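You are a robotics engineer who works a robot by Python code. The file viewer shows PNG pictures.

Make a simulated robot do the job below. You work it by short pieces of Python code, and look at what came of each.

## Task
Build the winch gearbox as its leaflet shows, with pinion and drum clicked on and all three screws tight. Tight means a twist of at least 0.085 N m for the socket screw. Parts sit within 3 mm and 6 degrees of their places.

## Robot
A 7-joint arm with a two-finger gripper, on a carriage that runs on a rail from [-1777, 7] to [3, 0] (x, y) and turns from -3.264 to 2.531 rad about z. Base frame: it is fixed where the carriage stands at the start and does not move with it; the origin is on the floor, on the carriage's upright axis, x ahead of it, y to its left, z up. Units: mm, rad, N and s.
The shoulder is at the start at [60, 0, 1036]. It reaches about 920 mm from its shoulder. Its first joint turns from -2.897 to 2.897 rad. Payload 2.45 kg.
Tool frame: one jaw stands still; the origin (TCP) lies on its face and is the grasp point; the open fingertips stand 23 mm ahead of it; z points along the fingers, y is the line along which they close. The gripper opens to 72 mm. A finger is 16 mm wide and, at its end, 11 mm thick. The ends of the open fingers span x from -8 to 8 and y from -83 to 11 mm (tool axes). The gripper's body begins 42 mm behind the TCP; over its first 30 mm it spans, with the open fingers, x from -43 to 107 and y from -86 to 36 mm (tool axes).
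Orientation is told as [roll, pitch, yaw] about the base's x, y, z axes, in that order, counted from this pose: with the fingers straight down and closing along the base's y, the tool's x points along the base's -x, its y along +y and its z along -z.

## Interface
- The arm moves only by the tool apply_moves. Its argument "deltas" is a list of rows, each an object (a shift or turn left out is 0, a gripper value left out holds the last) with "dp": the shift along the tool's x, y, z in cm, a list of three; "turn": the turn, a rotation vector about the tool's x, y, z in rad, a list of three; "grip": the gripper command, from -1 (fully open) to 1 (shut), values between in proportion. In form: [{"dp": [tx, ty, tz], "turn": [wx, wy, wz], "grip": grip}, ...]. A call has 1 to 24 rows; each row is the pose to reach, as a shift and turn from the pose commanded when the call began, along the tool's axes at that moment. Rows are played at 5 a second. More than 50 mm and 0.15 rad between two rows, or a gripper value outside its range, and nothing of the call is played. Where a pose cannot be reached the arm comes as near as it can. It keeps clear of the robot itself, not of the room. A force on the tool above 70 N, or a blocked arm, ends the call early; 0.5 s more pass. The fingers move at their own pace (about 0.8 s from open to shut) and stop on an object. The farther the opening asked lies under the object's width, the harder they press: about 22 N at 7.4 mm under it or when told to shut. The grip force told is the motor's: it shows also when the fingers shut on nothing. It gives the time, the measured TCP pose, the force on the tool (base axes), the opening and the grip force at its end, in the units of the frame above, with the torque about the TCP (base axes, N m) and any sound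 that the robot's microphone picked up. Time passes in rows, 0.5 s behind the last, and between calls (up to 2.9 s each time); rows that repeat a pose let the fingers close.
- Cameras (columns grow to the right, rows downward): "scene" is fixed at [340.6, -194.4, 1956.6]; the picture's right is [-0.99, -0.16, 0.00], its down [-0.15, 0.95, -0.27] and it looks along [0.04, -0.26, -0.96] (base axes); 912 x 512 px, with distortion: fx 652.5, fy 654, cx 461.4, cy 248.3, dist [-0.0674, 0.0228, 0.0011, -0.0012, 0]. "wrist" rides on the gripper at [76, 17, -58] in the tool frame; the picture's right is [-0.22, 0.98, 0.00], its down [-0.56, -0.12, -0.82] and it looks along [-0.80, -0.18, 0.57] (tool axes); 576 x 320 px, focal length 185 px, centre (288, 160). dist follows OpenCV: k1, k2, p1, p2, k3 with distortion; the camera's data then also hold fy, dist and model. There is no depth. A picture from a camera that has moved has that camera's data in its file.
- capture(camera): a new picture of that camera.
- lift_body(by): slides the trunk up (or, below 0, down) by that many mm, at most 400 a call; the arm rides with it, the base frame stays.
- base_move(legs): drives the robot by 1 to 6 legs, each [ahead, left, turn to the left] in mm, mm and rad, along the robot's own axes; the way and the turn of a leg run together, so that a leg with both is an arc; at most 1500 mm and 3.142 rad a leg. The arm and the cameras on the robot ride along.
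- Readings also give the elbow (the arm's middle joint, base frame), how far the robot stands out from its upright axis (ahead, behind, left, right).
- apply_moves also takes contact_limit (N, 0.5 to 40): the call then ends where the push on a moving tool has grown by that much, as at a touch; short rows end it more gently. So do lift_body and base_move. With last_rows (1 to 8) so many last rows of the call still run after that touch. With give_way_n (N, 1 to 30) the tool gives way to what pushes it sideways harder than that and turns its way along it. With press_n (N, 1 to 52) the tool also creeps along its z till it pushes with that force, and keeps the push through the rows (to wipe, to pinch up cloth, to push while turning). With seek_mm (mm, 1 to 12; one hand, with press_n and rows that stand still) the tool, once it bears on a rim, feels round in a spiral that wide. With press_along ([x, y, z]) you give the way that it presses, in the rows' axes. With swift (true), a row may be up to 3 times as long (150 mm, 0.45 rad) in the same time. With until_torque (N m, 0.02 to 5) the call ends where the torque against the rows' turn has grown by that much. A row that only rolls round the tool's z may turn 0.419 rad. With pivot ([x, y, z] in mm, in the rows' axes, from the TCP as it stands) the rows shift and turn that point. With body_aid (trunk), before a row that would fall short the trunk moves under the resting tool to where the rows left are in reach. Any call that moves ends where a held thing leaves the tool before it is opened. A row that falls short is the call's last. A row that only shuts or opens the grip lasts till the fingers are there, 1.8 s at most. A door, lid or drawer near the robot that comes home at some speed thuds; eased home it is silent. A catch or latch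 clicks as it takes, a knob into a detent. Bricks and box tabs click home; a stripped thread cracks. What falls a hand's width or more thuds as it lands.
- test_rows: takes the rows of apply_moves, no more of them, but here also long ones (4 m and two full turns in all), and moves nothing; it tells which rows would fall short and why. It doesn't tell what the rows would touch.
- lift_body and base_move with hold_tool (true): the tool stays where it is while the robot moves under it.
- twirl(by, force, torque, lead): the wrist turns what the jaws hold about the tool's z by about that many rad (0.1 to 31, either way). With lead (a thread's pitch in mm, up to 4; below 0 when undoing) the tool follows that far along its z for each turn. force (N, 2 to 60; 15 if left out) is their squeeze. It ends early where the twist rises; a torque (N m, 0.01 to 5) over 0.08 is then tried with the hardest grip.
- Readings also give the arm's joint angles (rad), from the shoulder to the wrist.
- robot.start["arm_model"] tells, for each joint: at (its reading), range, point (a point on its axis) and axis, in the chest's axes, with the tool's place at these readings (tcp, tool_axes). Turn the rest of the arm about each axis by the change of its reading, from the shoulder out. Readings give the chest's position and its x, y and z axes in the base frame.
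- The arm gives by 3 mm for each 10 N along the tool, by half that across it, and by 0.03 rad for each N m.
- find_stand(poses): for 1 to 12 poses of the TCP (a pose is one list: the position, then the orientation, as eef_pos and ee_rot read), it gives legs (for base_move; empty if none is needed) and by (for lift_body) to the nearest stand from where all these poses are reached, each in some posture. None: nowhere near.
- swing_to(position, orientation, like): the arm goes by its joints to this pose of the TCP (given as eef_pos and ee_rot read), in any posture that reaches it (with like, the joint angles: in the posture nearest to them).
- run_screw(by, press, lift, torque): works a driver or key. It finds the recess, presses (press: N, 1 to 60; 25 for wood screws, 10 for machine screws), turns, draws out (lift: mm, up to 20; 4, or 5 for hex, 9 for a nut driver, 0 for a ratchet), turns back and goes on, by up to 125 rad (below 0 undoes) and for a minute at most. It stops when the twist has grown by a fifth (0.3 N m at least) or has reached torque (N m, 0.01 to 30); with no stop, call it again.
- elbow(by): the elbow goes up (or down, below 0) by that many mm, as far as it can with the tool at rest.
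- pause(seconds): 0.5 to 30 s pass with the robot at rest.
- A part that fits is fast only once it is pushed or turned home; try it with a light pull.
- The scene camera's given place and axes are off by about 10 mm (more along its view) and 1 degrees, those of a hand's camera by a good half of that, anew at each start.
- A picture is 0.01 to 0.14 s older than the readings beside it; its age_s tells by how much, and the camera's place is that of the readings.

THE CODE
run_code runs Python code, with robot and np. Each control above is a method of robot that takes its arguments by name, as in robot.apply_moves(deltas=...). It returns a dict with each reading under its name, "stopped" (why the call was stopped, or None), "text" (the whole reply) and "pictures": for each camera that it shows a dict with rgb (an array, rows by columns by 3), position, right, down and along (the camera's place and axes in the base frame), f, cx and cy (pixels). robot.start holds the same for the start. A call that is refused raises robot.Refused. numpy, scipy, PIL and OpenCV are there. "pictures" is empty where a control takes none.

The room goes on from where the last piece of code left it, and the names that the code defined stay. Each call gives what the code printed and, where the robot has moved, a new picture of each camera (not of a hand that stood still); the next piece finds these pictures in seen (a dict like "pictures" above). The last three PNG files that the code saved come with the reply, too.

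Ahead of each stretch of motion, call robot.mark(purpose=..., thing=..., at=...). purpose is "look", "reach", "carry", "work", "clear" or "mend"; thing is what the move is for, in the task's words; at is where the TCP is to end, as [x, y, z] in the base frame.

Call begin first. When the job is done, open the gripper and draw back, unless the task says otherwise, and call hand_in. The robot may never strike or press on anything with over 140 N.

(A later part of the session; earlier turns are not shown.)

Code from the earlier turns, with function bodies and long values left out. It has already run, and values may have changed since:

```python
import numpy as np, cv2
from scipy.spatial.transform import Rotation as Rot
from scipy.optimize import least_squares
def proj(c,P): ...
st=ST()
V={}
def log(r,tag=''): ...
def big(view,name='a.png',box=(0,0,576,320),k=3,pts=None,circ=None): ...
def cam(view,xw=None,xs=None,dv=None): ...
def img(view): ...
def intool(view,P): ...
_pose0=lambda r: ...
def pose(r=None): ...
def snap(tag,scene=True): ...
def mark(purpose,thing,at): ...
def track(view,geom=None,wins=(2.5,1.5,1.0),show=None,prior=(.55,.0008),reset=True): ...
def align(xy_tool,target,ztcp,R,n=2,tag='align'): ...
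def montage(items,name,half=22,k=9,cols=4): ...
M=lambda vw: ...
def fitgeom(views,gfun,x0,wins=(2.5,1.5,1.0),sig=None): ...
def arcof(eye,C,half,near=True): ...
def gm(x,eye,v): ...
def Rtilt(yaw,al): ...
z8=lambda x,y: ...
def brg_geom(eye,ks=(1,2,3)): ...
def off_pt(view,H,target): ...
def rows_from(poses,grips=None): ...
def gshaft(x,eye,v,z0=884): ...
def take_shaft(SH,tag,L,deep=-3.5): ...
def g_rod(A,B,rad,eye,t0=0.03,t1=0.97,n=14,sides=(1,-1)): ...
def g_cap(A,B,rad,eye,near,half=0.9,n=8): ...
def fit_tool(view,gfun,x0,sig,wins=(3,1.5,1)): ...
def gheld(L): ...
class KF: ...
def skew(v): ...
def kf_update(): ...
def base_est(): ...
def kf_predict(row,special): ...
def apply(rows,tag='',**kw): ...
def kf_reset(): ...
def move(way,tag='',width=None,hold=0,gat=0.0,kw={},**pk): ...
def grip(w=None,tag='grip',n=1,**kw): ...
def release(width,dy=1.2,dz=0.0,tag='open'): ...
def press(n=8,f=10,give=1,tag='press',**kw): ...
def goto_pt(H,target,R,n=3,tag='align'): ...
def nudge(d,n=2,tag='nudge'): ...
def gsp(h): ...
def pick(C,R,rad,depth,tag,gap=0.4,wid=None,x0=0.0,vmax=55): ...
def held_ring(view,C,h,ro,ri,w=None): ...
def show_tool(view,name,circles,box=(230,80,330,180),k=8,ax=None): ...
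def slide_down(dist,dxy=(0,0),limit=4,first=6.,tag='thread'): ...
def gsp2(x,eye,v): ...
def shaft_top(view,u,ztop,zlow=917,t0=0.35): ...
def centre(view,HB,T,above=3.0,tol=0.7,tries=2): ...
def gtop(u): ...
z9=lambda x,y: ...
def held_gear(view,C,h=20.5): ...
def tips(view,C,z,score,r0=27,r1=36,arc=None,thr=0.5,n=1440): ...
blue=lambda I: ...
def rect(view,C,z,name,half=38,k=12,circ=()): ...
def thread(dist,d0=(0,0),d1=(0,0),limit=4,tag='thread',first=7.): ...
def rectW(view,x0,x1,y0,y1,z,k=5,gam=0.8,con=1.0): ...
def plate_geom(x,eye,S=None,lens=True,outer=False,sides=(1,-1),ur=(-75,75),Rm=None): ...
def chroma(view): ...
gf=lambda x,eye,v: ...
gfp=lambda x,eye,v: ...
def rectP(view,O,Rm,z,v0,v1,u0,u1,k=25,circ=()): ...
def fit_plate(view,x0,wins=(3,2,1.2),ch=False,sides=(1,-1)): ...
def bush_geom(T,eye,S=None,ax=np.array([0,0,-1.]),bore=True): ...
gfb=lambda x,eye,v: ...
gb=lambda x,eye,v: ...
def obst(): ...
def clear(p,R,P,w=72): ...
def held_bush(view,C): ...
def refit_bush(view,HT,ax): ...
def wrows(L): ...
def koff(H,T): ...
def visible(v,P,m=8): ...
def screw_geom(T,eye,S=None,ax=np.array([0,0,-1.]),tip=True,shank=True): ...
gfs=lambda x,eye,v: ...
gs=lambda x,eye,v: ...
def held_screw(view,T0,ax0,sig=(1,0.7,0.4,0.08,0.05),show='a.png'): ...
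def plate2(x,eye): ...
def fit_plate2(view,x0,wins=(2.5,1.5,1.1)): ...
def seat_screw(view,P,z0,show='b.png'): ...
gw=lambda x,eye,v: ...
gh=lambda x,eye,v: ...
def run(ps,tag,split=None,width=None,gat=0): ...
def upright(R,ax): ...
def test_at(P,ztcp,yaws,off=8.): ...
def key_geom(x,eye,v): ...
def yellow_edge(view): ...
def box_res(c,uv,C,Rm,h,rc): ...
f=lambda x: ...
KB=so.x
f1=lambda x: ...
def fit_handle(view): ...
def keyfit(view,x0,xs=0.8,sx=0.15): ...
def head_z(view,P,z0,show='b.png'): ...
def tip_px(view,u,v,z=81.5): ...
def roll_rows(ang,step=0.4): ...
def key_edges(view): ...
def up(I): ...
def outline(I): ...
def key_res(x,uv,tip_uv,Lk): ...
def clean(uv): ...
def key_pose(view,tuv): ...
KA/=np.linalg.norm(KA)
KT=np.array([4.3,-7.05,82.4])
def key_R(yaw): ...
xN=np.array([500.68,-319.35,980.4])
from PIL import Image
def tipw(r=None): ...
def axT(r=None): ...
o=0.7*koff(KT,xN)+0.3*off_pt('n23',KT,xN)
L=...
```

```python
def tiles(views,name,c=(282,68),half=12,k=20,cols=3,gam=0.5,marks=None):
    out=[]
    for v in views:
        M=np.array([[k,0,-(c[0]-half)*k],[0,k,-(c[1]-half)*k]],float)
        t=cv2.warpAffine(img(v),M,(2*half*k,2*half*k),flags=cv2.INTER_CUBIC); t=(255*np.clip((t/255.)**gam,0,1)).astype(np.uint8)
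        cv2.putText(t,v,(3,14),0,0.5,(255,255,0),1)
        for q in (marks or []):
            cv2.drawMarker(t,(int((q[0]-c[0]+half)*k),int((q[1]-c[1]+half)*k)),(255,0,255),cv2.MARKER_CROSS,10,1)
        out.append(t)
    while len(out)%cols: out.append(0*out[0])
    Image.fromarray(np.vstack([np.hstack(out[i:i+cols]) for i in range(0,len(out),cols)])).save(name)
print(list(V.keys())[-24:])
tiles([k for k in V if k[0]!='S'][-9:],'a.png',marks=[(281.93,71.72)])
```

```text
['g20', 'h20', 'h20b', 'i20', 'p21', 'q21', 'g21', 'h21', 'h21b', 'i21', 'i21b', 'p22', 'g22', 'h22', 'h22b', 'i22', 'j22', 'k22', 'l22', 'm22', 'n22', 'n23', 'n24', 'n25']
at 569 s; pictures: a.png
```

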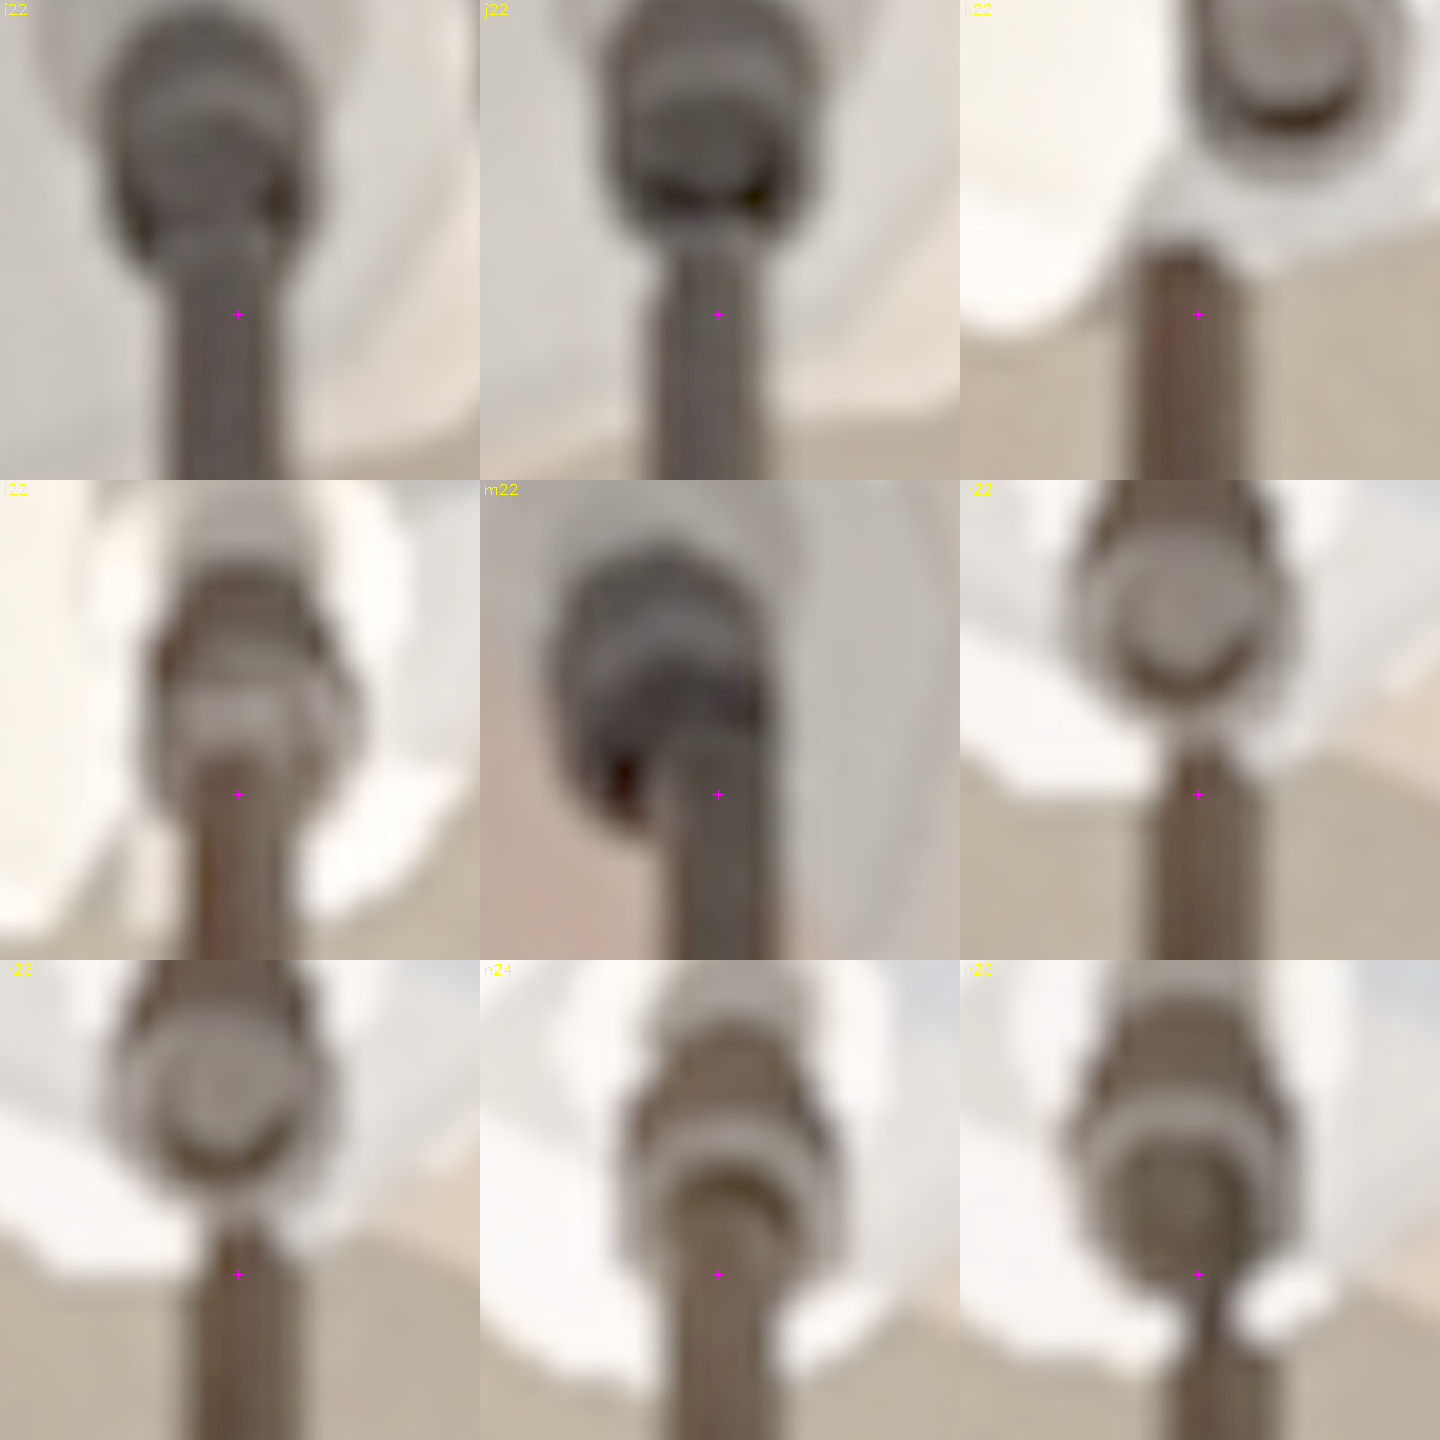

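```python
KT=np.array([3.8,-7.2,85.3]); KA=np.array([0.035,0,1.]); KA/=np.linalg.norm(KA)
fl=lambda a:[float(q) for q in a]
def praw(rows,tag,**kw):
    r=robot.apply_moves(deltas=rows,pivot=fl(KT),**kw); log(r,tag); kf_reset(); return r
def look(tag,P,show=True):
    snap(tag,False); track(tag); h=intool(tag,P); print(tag,'head-tip (tool)',(h-KT).round(2),'axT',round(axT(),3))
    return h-KT
d=intool('n25',xN)-KT; print(d)
rows=[]
for i in range(1,21):
    s=min(1,i/2); a=0.07*max(0,i-2); rr=0.3*min(1,max(0,i-2)/2)*(i<20)
    rows.append({'dp':fl(np.array([d[0]*s+rr*np.cos(i*1.4),d[1]*s+rr*np.sin(i*1.4),0])/10),'turn':fl(a*KA)})
r=praw(rows,'turn-in',press_n=5,press_along=fl(KA))
look('n26',xN); tiles(['n24','n25','n26'],'a.png',marks=[(281.9,70)])
```

```text
[ 2.051 -0.193 -0.375]
turn-in t=573.4 p=[496.4, -313.0, 1066.1] rot=[-0.001, -0.035, 0.988] F=[0.9, -1.2, 3.3] T=[0.02, -0.01, -0.01] w=14.4 g=22.0 stop=None 
track n26 [ 0.46 -0.91 -0.2 ] [-0.5 -0.2  0.5] n 238 med px 0.29
n26 head-tip (tool) [ 1.59  0.45 -0.19] axT 0.008
at 573 s; pictures: scene, wrist, a.png
```

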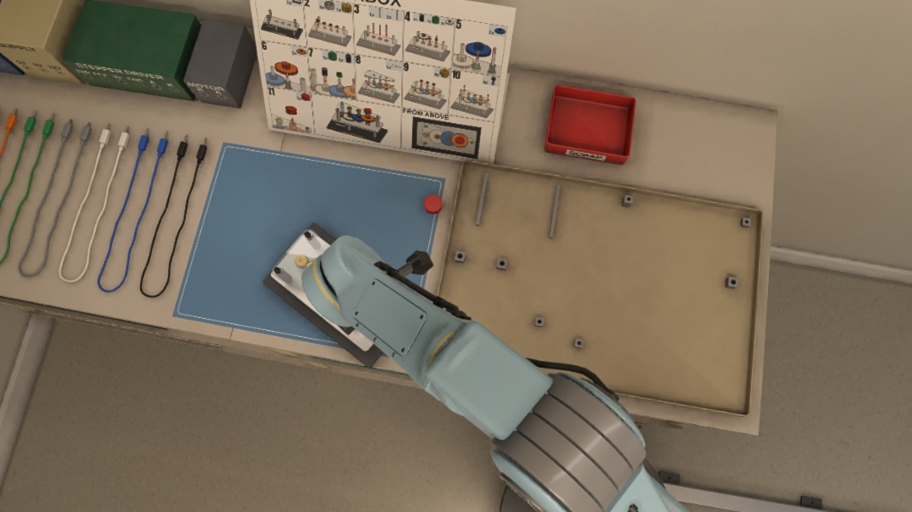

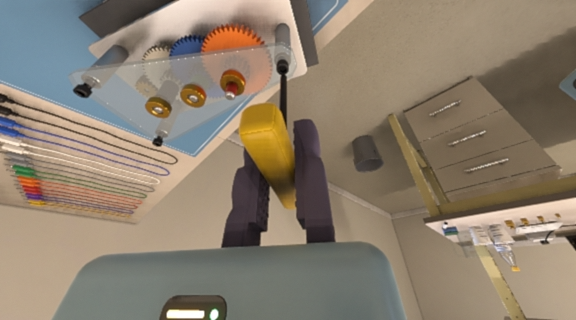

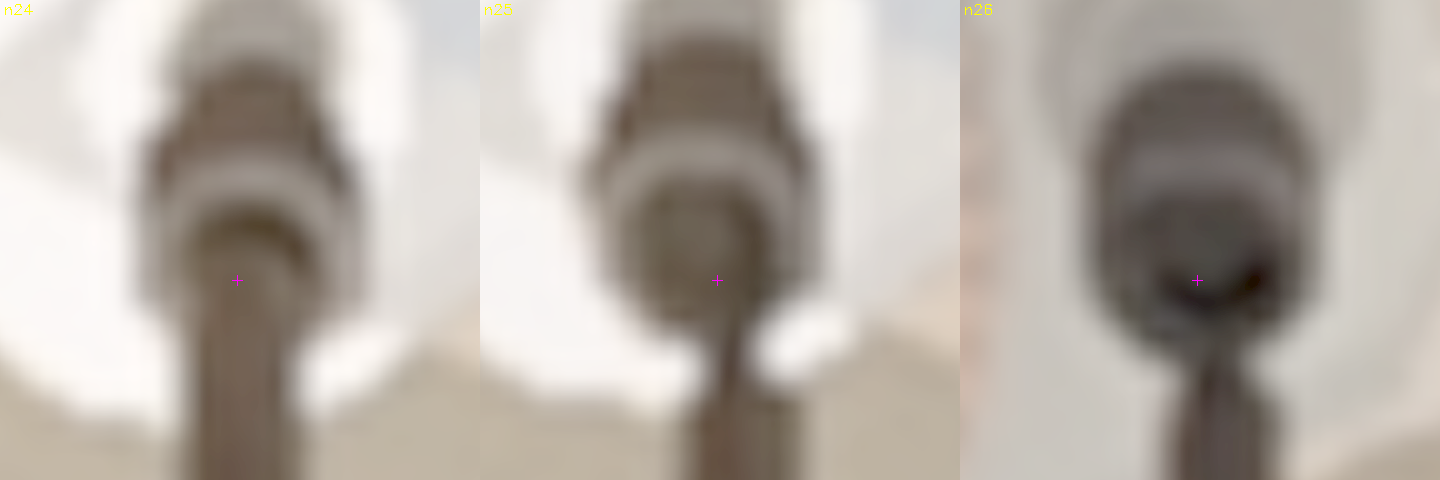

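```python
print(KB)
def handle_pose(view):
    uv=clean(yellow_edge(view)); T=cam('T')
    def f(x):
        Rm=Rot.from_rotvec([x[4],x[3],x[5]]).as_matrix()
        return np.r_[box_res(T,uv,np.array(x[:3]),Rm,KB[4:7],KB[7]),(x[1]+7.4)*0.6,x[4]*30,x[5]*30]
    s=least_squares(f,[0,-7.5,-2,0.03,0,0],loss='cauchy',f_scale=0.3,x_scale=[1,1,1,.02,.02,.02]); x=s.x
    Rm=Rot.from_rotvec([x[4],x[3],x[5]]).as_matrix(); print(view,x.round(3),'tip',(x[:3]+Rm@[0,0,87.3]).round(2),len(uv),np.median(np.abs(s.fun)).round(2)); return x
for v in ['h22','h22b','i22','j22','k22','l22','m22','n22','n23','n24','n25','n26']: handle_pose(v)
tiles(['n23','n24','n25','n26'],'a.png',c=(280,135),half=85,k=4,cols=2,gam=0.7)
```

```text
[ 120.751 -608.497  950.783   -0.001   36.464    7.543    8.606    4.295]
h22 [ 1.529 -6.295 -2.525  0.024  0.001 -0.003] tip [ 3.61 -6.35 84.75] 56 0.1
h22b [ 1.385 -6.411 -2.291  0.024 -0.    -0.002] tip [ 3.45 -6.41 84.98] 56 0.12
i22 [ 1.965 -6.747 -2.949  0.071  0.002  0.011] tip [ 8.17 -6.85 84.13] 58 0.14
j22 [ 2.418 -7.451 -5.484  0.004  0.004  0.043] tip [ 2.73 -7.81 81.81] 57 0.14
k22 [ 1.985 -6.828  2.804  0.244 -0.005  0.001] tip [23.04 -6.43 87.53] 67 0.28
l22 [ 1.806 -6.718  2.788  0.227 -0.004 -0.001] tip [21.45 -6.33 87.85] 64 0.23
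m22 [ 1.503 -6.529 -1.829  0.041 -0.004 -0.003] tip [ 5.11 -6.17 85.4 ] 72 0.21
n22 [ 1.326 -7.617 -5.227 -0.064  0.005  0.028] tip [-4.28 -8.13 81.89] 62 0.13
n23 [ 1.427 -7.699 -4.57  -0.031  0.004  0.034] tip [-1.28 -8.09 82.69] 60 0.14
n24 [ 1.225 -7.495 -4.218 -0.028  0.004  0.023] tip [-1.24 -7.87 83.05] 60 0.14
n25 [ 0.55  -7.12  -2.045  0.004  0.     0.001] tip [ 0.94 -7.16 85.25] 81 0.17
n26 [ 1.995 -6.254 -3.777  0.021  0.001  0.002] tip [ 3.85 -6.3  83.5 ] 54 0.12
at 573 s; pictures: a.png
```

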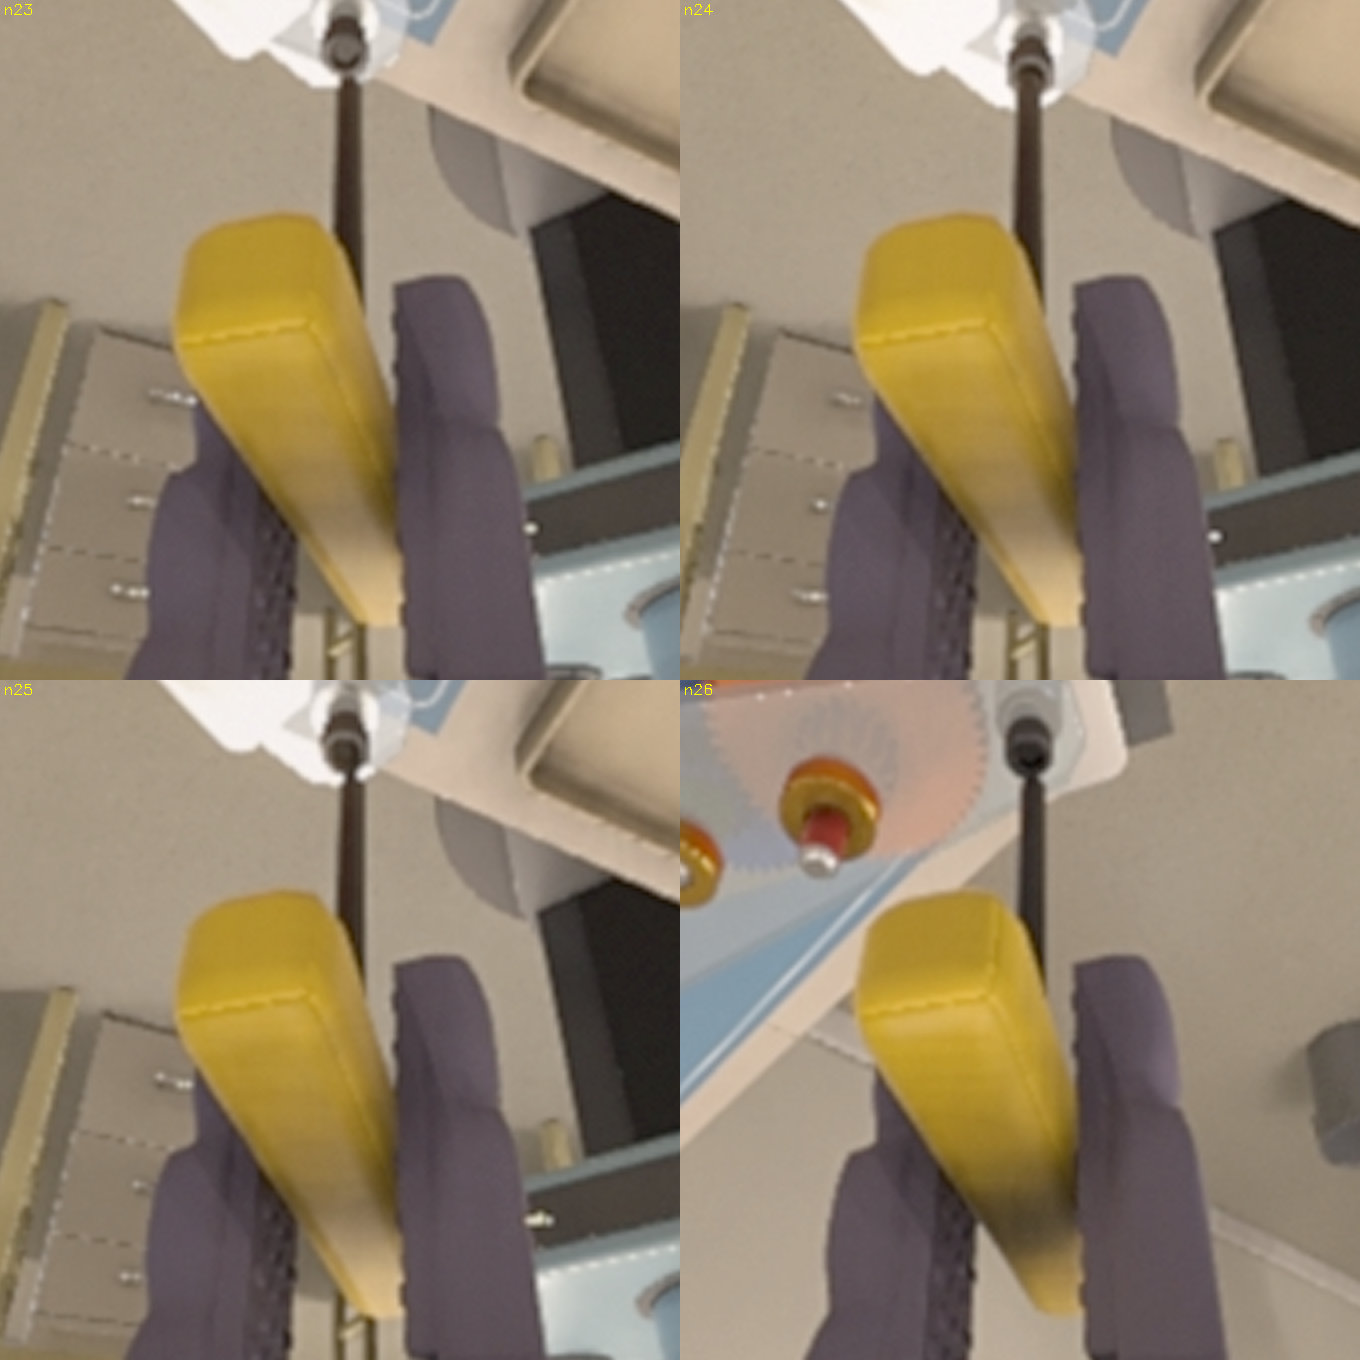

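```python
tiles(['g22','h22','h22b','k22','n23','n26'],'a.png',c=(282,74),half=14,k=16,cols=3,gam=0.8)
for v in ['h22','h22b','i22','j22','k22','l22','m22','n22','n23','n24','n25','n26']:
    r=V[v]['r']; print(v,r['time'],r['eef_pos'],r['ee_rot'],r['contact_force'],intool(v,xN).round(2))
```

```text
h22 413.3 [500.2, -311.6, 1079.2] [0.001, -0.001, 0.0] [0.2, -0.3, -1.1] [-0.08 -8.26 97.72]
h22b 414.0 [499.8, -311.5, 1070.3] [0.001, -0.001, 0.0] [0.0, -0.2, -0.4] [-0.13 -7.48 89.54]
i22 475.5 [503.2, -312.8, 1071.2] [0.082, 0.002, 1.145] [0.2, -0.4, -0.9] [ 5.21 -7.86 90.37]
j22 476.5 [496.2, -311.6, 1072.1] [0.005, -0.005, 1.242] [-0.7, 0.1, -1.0] [ 6.   -6.99 91.33]
k22 481.0 [496.4, -311.9, 1072.0] [0.002, 0.0, 1.861] [0.3, 0.2, -0.1] [ 8.04 -2.72 91.15]
l22 483.8 [493.5, -319.6, 1070.1] [0.002, 0.0, 1.857] [0.7, 0.9, -0.3] [ 1.74 -7.52 89.48]
m22 546.8 [503.6, -317.2, 1066.7] [0.106, -0.026, 0.226] [0.7, -0.6, 0.8] [ 5.45 -9.17 85.47]
n22 550.5 [494.8, -322.3, 1073.0] [0.0, -0.042, 2.238] [0.7, -0.5, -1.0] [ 4.87 -7.64 92.38]
n23 550.5 [494.8, -322.3, 1073.0] [0.0, -0.042, 2.238] [0.7, -0.5, -1.0] [ 4.89 -7.59 92.36]
n24 551.8 [496.4, -323.1, 1066.8] [0.0, -0.042, 2.236] [-0.7, -1.1, 0.5] [ 4.09 -6.69 85.36]
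n25 568.9 [493.8, -321.1, 1067.4] [-0.002, -0.037, 2.224] [-0.5, -1.4, 6.8] [ 5.85 -7.39 84.92]
n26 573.4 [496.4, -313.0, 1066.1] [-0.001, -0.035, 0.988] [0.9, -1.2, 3.3] [ 5.39 -6.75 85.11]
at 573 s; pictures: a.png
```

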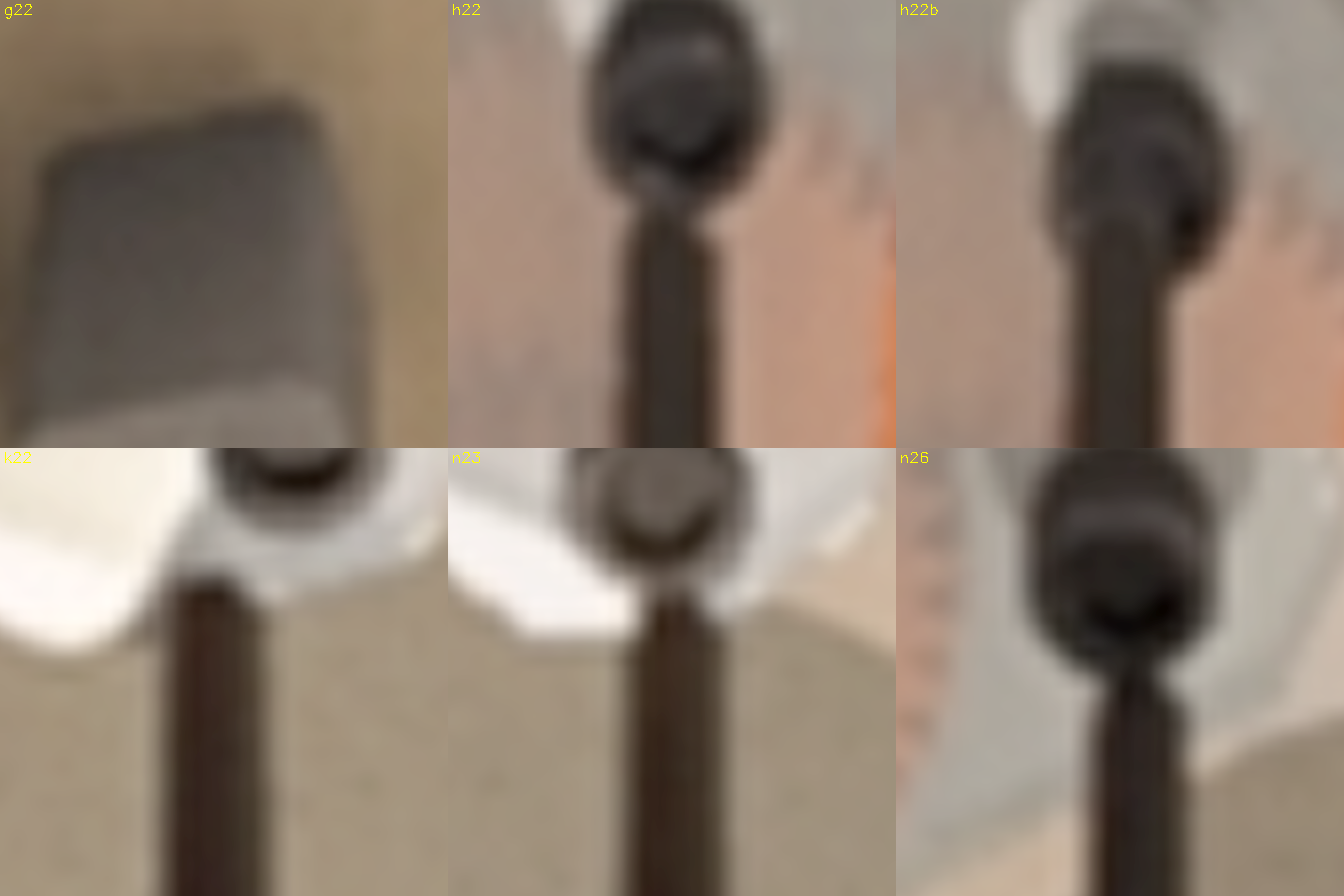

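```python
mark('mend','hex key',pose()[0]+[0,0,5])
KT=np.array([-1.0,-6.9,85.0]); KA=np.array([-0.005,0,1.]); KA/=np.linalg.norm(KA)
p,R=base_est(); tip=p+R@KT; R1=key_R(0.988)
tg=np.array([tip[0],tip[1],tip[2]+5.5])+0.45*np.r_[(R@(intool('n26',xN)-KT))[:2],0]
ps=[(p+[0,0,2.5],R),(tg-R1@KT+[0,0,-0.5],R1),(tg-R1@KT,R1)]
run(ps,'lift'); look('n27',xN); tiles(['h22','n26','n27'],'a.png',c=(282,72),half=14,k=16,cols=3,gam=0.8,marks=[proj(cam('T'),KT)[0]])
```

```text
lift t=574.2 p=[497.5, -313.9, 1068.4] rot=[0.005, 0.001, 0.976] F=[0.0, 0.0, -0.4] T=[-0.01, -0.01, 0.04] w=14.4 g=22.4 stop=None 
track n27 [-0.12  0.14 -0.19] [-0.1 -0.1  0.6] n 240 med px 0.3
n27 head-tip (tool) [ 3.83 -0.16  2.88] axT -0.04
at 574 s; pictures: scene, wrist, a.png
```

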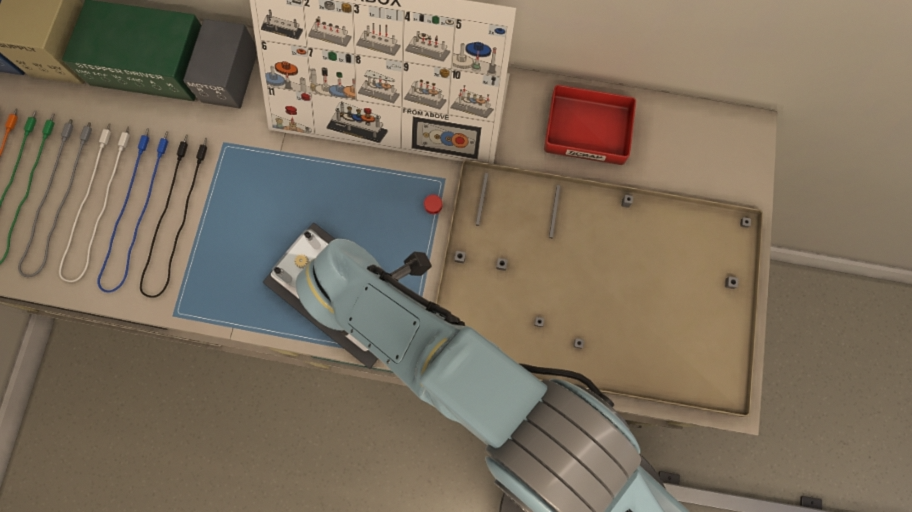

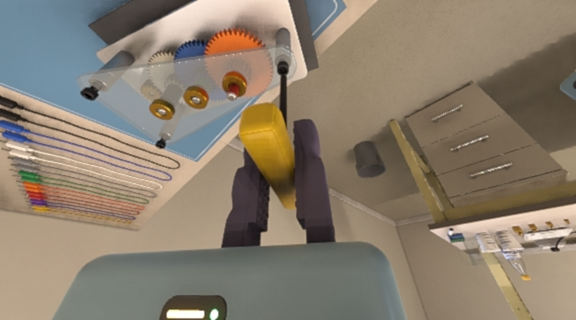

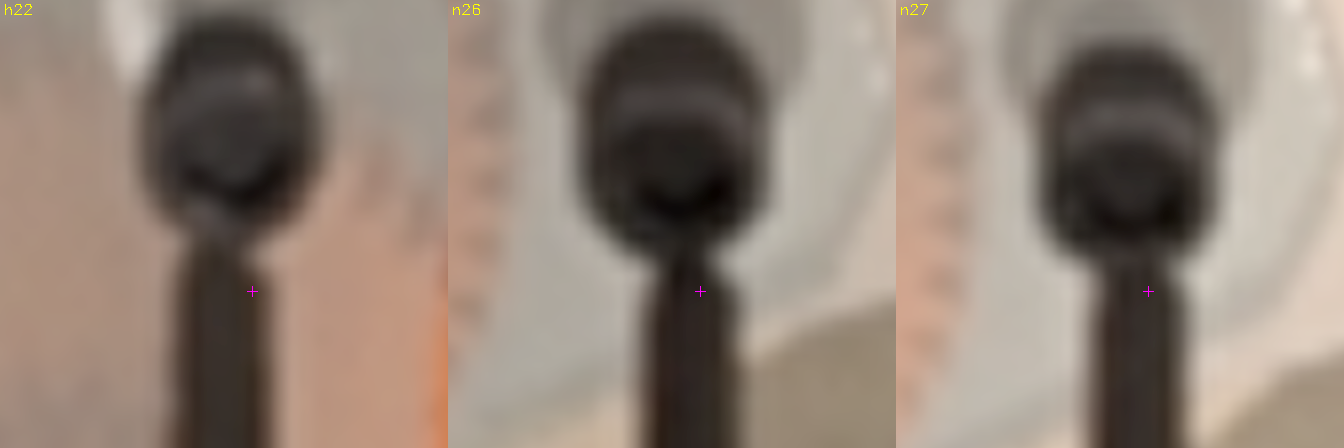

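```python
def shaft_cols(view,rows=range(77,104)):
    I=(img(view).astype(float)/255)**2.2; I=I.mean(2); out=[]
    for y in rows:
        L=I[y]; c=277+np.argmin(np.convolve(L[275:292],np.ones(5)/5,'valid')); dk=L[c-1:c+2].mean()
        bl=L[c-7:c-4].mean(); br=L[c+5:c+8].mean()
        xl=c-0.5-np.sum(np.clip((bl-L[c-5:c])/(bl-dk),-0.2,1.2)); xr=c+0.5+np.sum(np.clip((br-L[c+1:c+6])/(br-dk),-0.2,1.2))
        out.append((y,(xl+xr)/2,xr-xl))
    return np.array(out)
for v in ['h22','h22b','k22','l22','m22','n22','n23','n24','n25','n26','n27']:
    a=shaft_cols(v,range(80,100)); c=np.polyfit(a[:,0]-75,a[:,1],1); w=np.polyfit(a[:,0]-75,a[:,2],1)
    print(v,c.round(3),w.round(3),np.std(a[:,1]-np.polyval(c,a[:,0]-75)).round(2))
T=cam('T')
for tipx,hx in [(4,0.5),(2,0),(0,0),(-1,0)]:
    P=np.array([[hx,-7.2,-2],[tipx,-7.2,85.3]]); uv=proj(T,P); s=(uv[0,0]-uv[1,0])/(uv[0,1]-uv[1,1]); print(tipx,uv[1].round(2),round(s,3),round(uv[1,0]+s*(75-uv[1,1]),2))
tiles(['h22','k22','n23','n24','n25','n27'],'a.png',c=(282,84),half=22,k=11,cols=3,gam=0.55)
```

```text
h22 [ -0.    281.752] [0.019 6.712] 0.11
h22b [ -0.011 281.884] [0.044 6.466] 0.07
k22 [ -0.002 281.445] [0.034 6.721] 0.03
l22 [ -0.001 281.649] [0.036 6.71 ] 0.04
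m22 [ -0.006 282.138] [0.065 6.362] 0.08
n22 [ -0.011 282.142] [0.064 6.229] 0.04
n23 [ -0.011 282.131] [0.063 6.243] 0.04
n24 [ -0.012 282.146] [0.062 6.256] 0.04
n25 [ -0.022 283.024] [0.049 6.224] 0.05
n26 [ -0.011 283.065] [0.052 6.105] 0.14
n27 [ -0.023 283.186] [0.068 5.859] 0.12
4 [281.88  70.08] -0.007 281.85
2 [282.5   72.52] -0.011 282.48
0 [283.11  74.9 ] -0.018 283.11
-1 [283.41  76.07] -0.021 283.43
at 574 s; pictures: a.png
```

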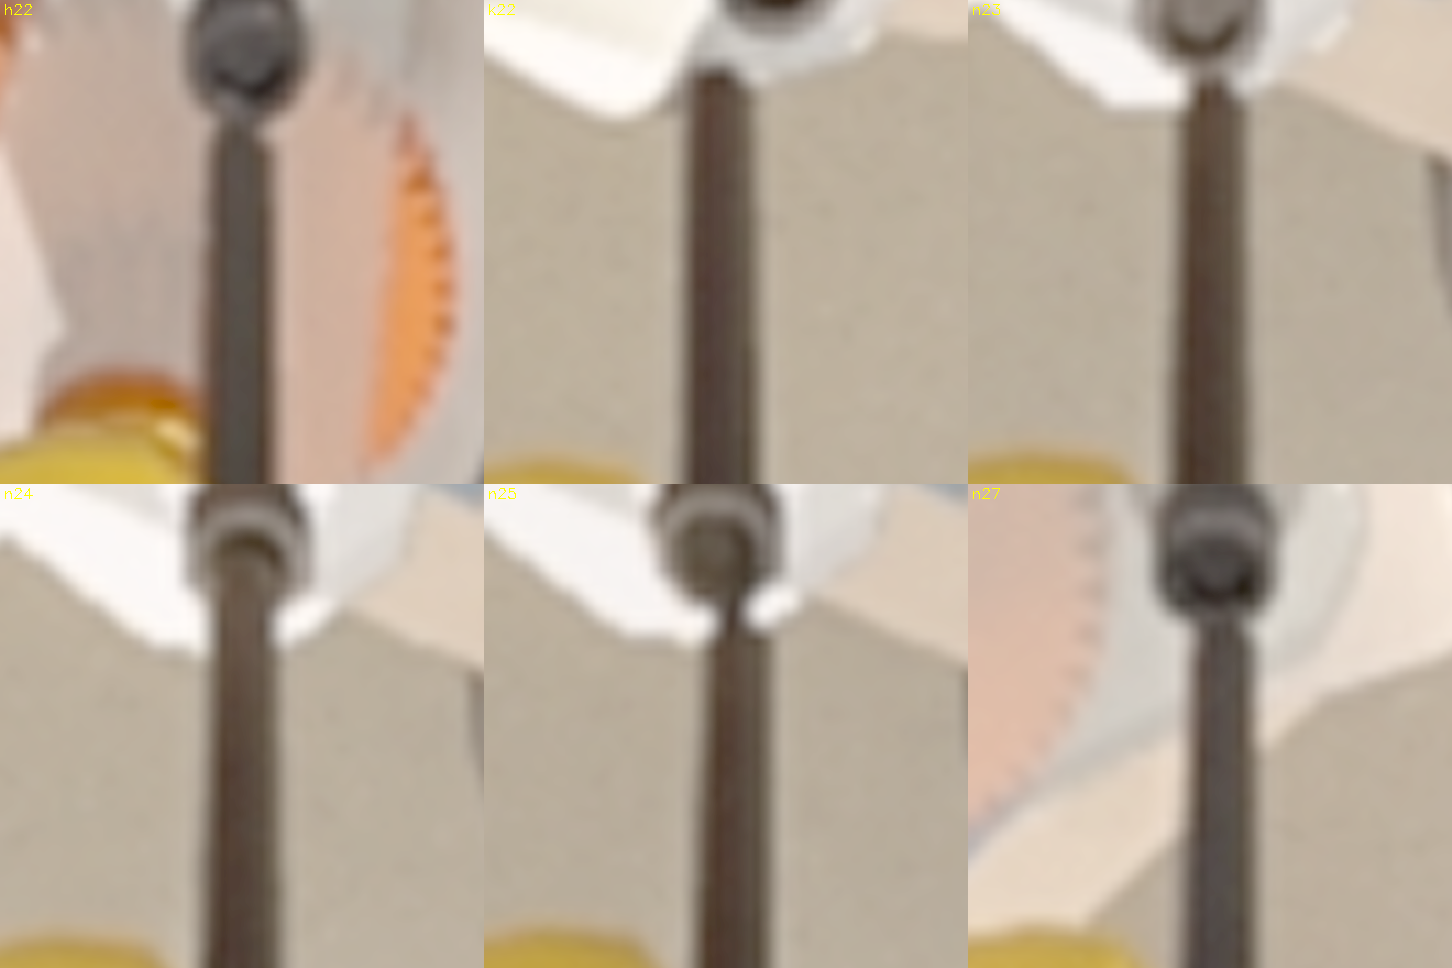

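```python
KT=np.array([-0.2,-7.2,85.3]); KA=np.array([0,0,1.])
def tipx(view):
    a=shaft_cols(view,range(81,100)); u=np.median(a[:,1]+0.016*(a[:,0]-75)); return (283.11-u)/0.315
for v in ['n23','n24','n25','n26','n27']: print(v,round(tipx(v),2))
o=0.4*koff(KT,xN)+0.6*off_pt('n27',KT,xN); print(o,koff(KT,xN),off_pt('n27',KT,xN))
mark('work','screw',pose()[0]-[o[0],o[1],o[2]+2.5])
apply(wrows([[-o[0]*.6,-o[1]*.6,0],[-o[0],-o[1],-(o[2]-1.6)]]),'centre'); look('n28',xN); print(tipx('n28'),koff(KT,xN),off_pt('n28',KT,xN))
tiles(['n24','n27','n28'],'a.png',c=(282,72),half=14,k=16,cols=3,gam=0.6,marks=[proj(cam('T'),KT)[0]])
```

```text
n23 2.87
n24 2.91
n25 0.53
n26 -0.25
n27 -0.01
[1.758 2.475 2.722] [1.665 2.539 2.952] [1.82  2.433 2.57 ]
centre t=575.0 p=[495.7, -316.9, 1066.9] rot=[0.005, 0.001, 0.976] F=[0.4, -0.1, -0.8] T=[-0.03, 0.0, 0.01] w=14.4 g=22.6 stop=None 
track n28 [ 0.02 -0.11  0.39] [-0.3 -0.4  0.6] n 243 med px 0.31
n28 head-tip (tool) [-0.24  0.45  1.77] axT -0.009
0.1698750862967952 [ 0.043 -0.118  1.805] [ 0.248 -0.459  1.771]
at 575 s; pictures: scene, wrist, a.png
```

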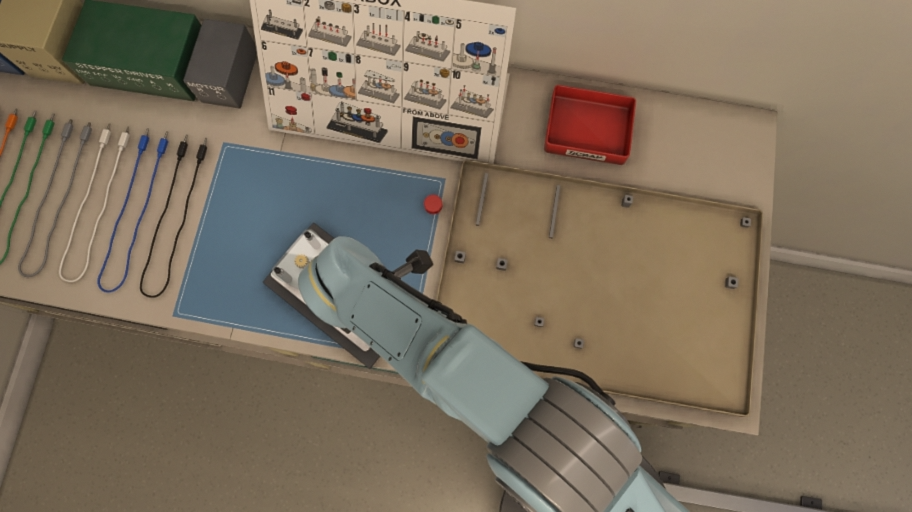

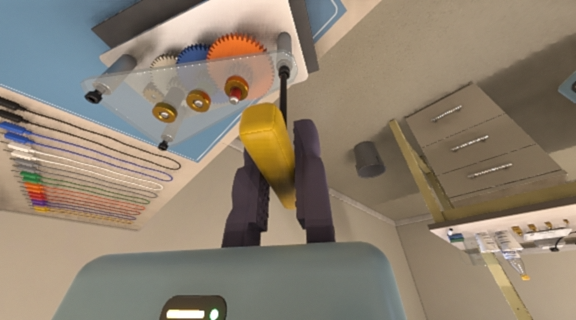

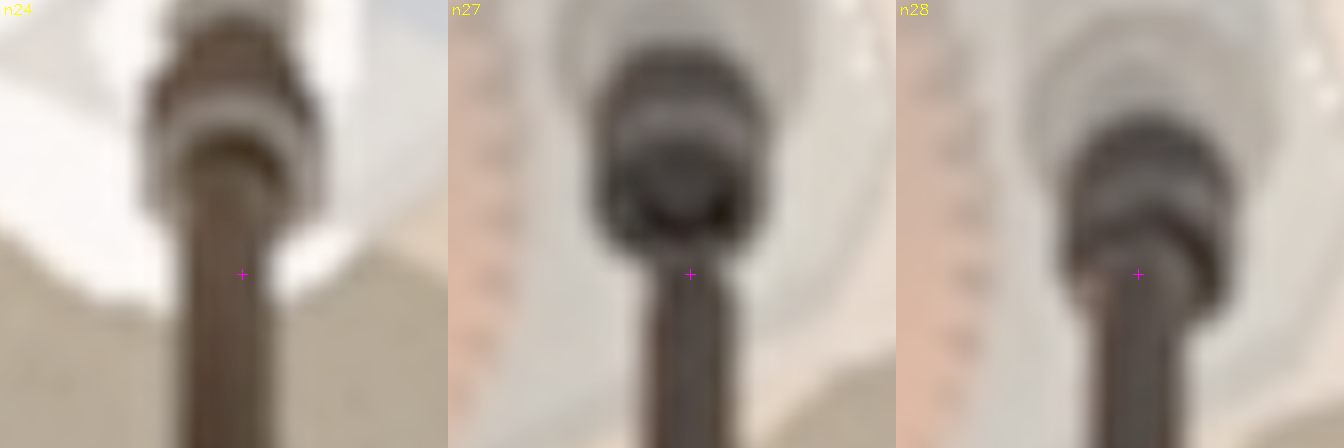

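```python
d=intool('n28',xN)-KT; dx,dy=0.0,0.3
rows=[]
for i in range(1,18):
    z=min(1.8+1.4,[1.2,2.2,3.0][i-1] if i<4 else 9)+max(0,i-4)*0.03; a=0.085*max(0,i-3)
    rows.append({'dp':[dx/10,dy/10,z/10],'turn':fl(a*KA)})
r=praw(rows,'turn-in')
look('n29',xN); print(tipx('n29')); tiles(['n24','n28','n29'],'a.png',c=(282,72),half=14,k=16,cols=3,gam=0.6,marks=[proj(cam('T'),KT)[0]])
```

```text
turn-in t=578.9 p=[502.6, -312.0, 1063.3] rot=[0.005, 0.008, -0.207] F=[0.1, 2.6, -2.2] T=[0.23, -0.05, -0.02] w=14.4 g=21.9 stop=None 
track n29 [-0.41 -0.42 -0.22] [-0.2  0.1  0.2] n 104 med px 0.29
n29 head-tip (tool) [-0.58  0.07 -2.35] axT 0.016
-0.22871878322189693
at 579 s; pictures: scene, wrist, a.png
```

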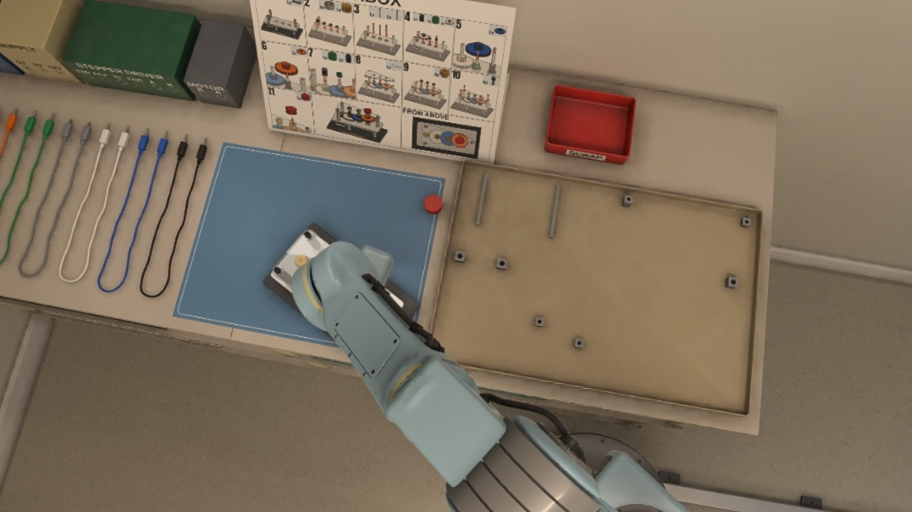

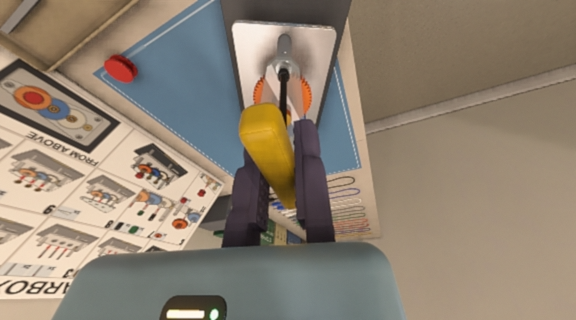

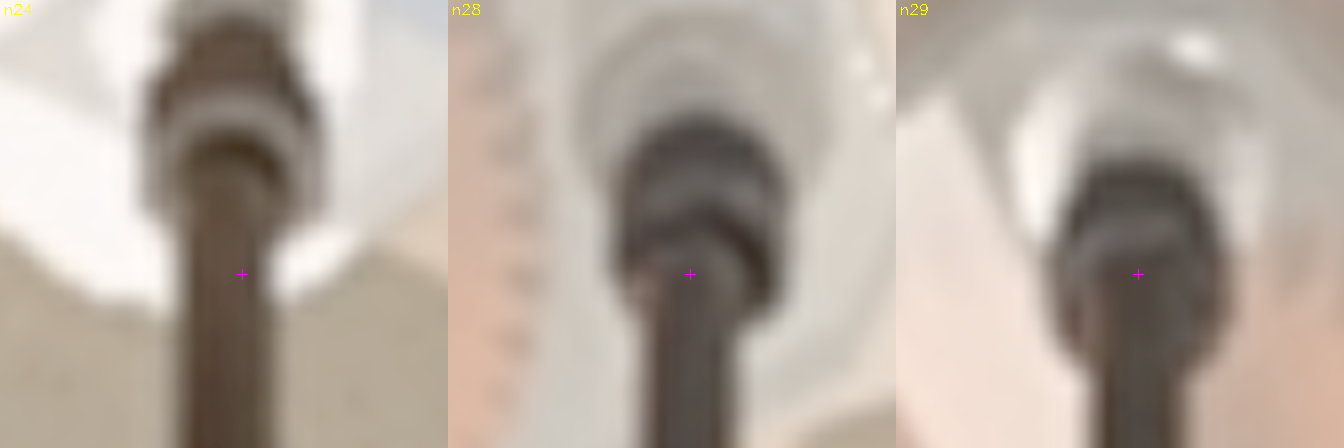

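```python
import re
def allow(r=None):
    m=re.search(r"joints allow a turn about the tool's z of: \[([-\d.]+), ([-\d.]+)\]",(r or st.r)['text']); return float(m[1]),float(m[2])
print(allow(), st.r.get('joint angles') or st.r.get('joint_angles'))
def relief():
    p,R=_pose0(st.r); F=R.T@np.array(st.r['contact_force'],float); return np.array([F[0]*0.2,F[1]*0.25,0])
def stroke(ang,tag,step=0.28,dz0=0.0,tq=0.12,d=None,swift=True,pitch=0.8):
    n=int(np.ceil(ang/step))+1; n=min(n,24); w=np.ones(n); w[0]=w[-1]=0.55; c=np.cumsum(w)/w.sum()*ang
    d=relief() if d is None else np.array(d,float)
    rows=[{'dp':fl((d*min(1,(i+1)/2)+KA*(dz0*min(1,(i+1)/3)+a*pitch/2/np.pi))/10),'turn':fl(a*KA)} for i,a in enumerate(c)]
    return rows
A=-0.207-(2.24-2*np.pi); print(A)
rows=stroke(A,'s',dz0=0.3); 
```

```text
(5.585, -2.793) [-0.152, 0.595, -0.187, 1.66, -0.152, 1.063, -0.744]
3.836185307179586
at 579 s; pictures: none, as the robot has not moved
```

```python
r=praw(rows,'stroke',swift=True,until_torque=0.12); print(allow(),r['joint angles'] if 'joint angles' in r else '')
look('n30',xN); print(tipx('n30')); head_z('n30',xN,979.9,show=None)
tiles(['n28','n29','n30'],'a.png',c=(282,72),half=14,k=16,cols=3,gam=0.6,marks=[proj(cam('T'),KT)[0]])
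```

```text
stroke t=582.2 p=[495.0, -324.0, 1064.1] rot=[0.001, 0.002, 2.237] F=[1.1, -1.3, 3.8] T=[-0.07, -0.12, -0.02] w=14.4 g=22.1 stop=None 
(1.745, -6.283) [-0.719, 0.979, -1.281, 1.665, 0.538, 1.513, 2.258]
track n30 [ 0.42 -1.13 -0.35] [-0.3 -0.2  0.1] n 77 med px 0.3
n30 head-tip (tool) [-0.04 -0.56 -1.81] axT 0.008
0.7834316090694186
n30 head top [ 500.7  -319.44  979.13] 38 0.21 gap 0.73
at 582 s; pictures: scene, wrist, a.png
```

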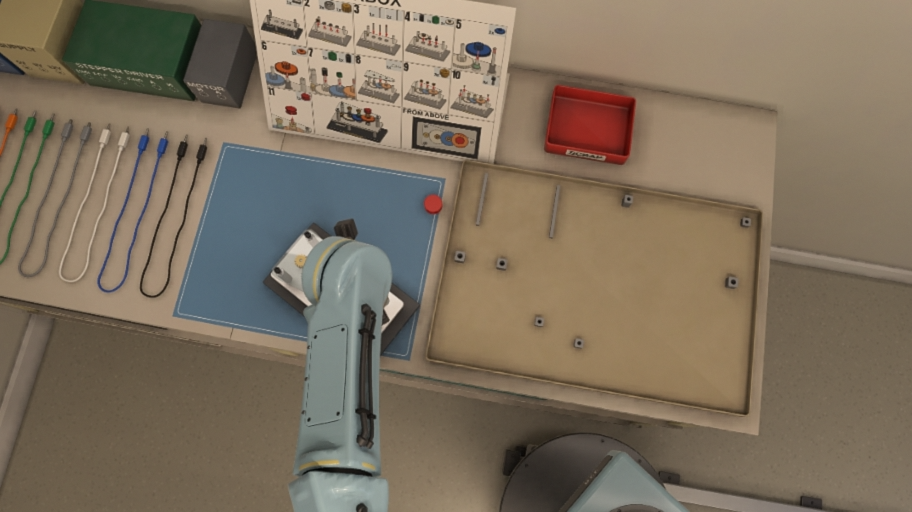

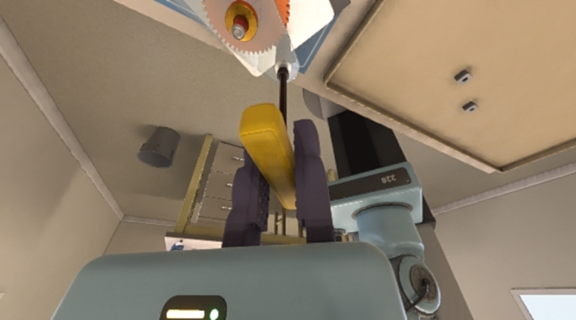

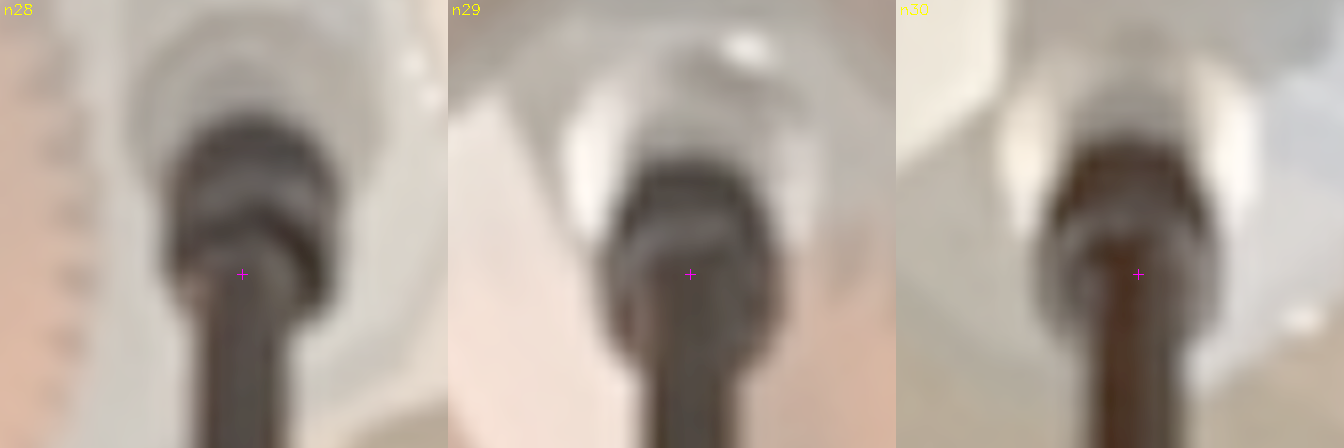

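```python
def back(ang=2*np.pi+0.08,lift=6.0,end=4.2,step=0.42):
    n=int(np.ceil(ang/step))+2; w=np.ones(n); w[0]=w[-1]=0.3; w[1]=w[-2]=0.75; c=np.cumsum(w)/w.sum()*ang
    d=relief()*0.6
    rows=[{'dp':fl((d-KA*lift*0.7)/10)},{'dp':fl((d-KA*lift)/10)}]
    for i,a in enumerate(c):
        z=lift if i<n-3 else lift+(end-lift)*(i-(n-4))/3
        rows.append({'dp':fl((d-KA*z)/10),'turn':fl(-a*KA)})
    return rows
rows=back(lift=7,end=5.2); print(len(rows))
r=praw(rows,'back',swift=True); print(allow())
d=look('n31',xN); print(tipx('n31')); head_z('n31',xN,979.9,show=None)
tiles(['n28','n30','n31'],'a.png',c=(282,72),half=14,k=16,cols=3,gam=0.6,marks=[proj(cam('T'),KT)[0]])
```

```text
20
back t=586.5 p=[496.3, -325.3, 1067.7] rot=[0.007, -0.006, 2.319] F=[-0.1, 0.3, -0.4] T=[0.02, 0.01, -0.01] w=14.4 g=21.9 stop=None 
(6.283, -0.349)
track n31 [ 0.11 -0.71 -0.26] [-0.1  0.  -0. ] n 78 med px 0.15
n31 head-tip (tool) [ 0.47 -1.17  1.82] axT 0.012
0.7544537520823088
n31 head top [ 500.79 -319.38  978.6 ] 36 0.25 gap 0.2
at 587 s; pictures: scene, wrist, a.png
```

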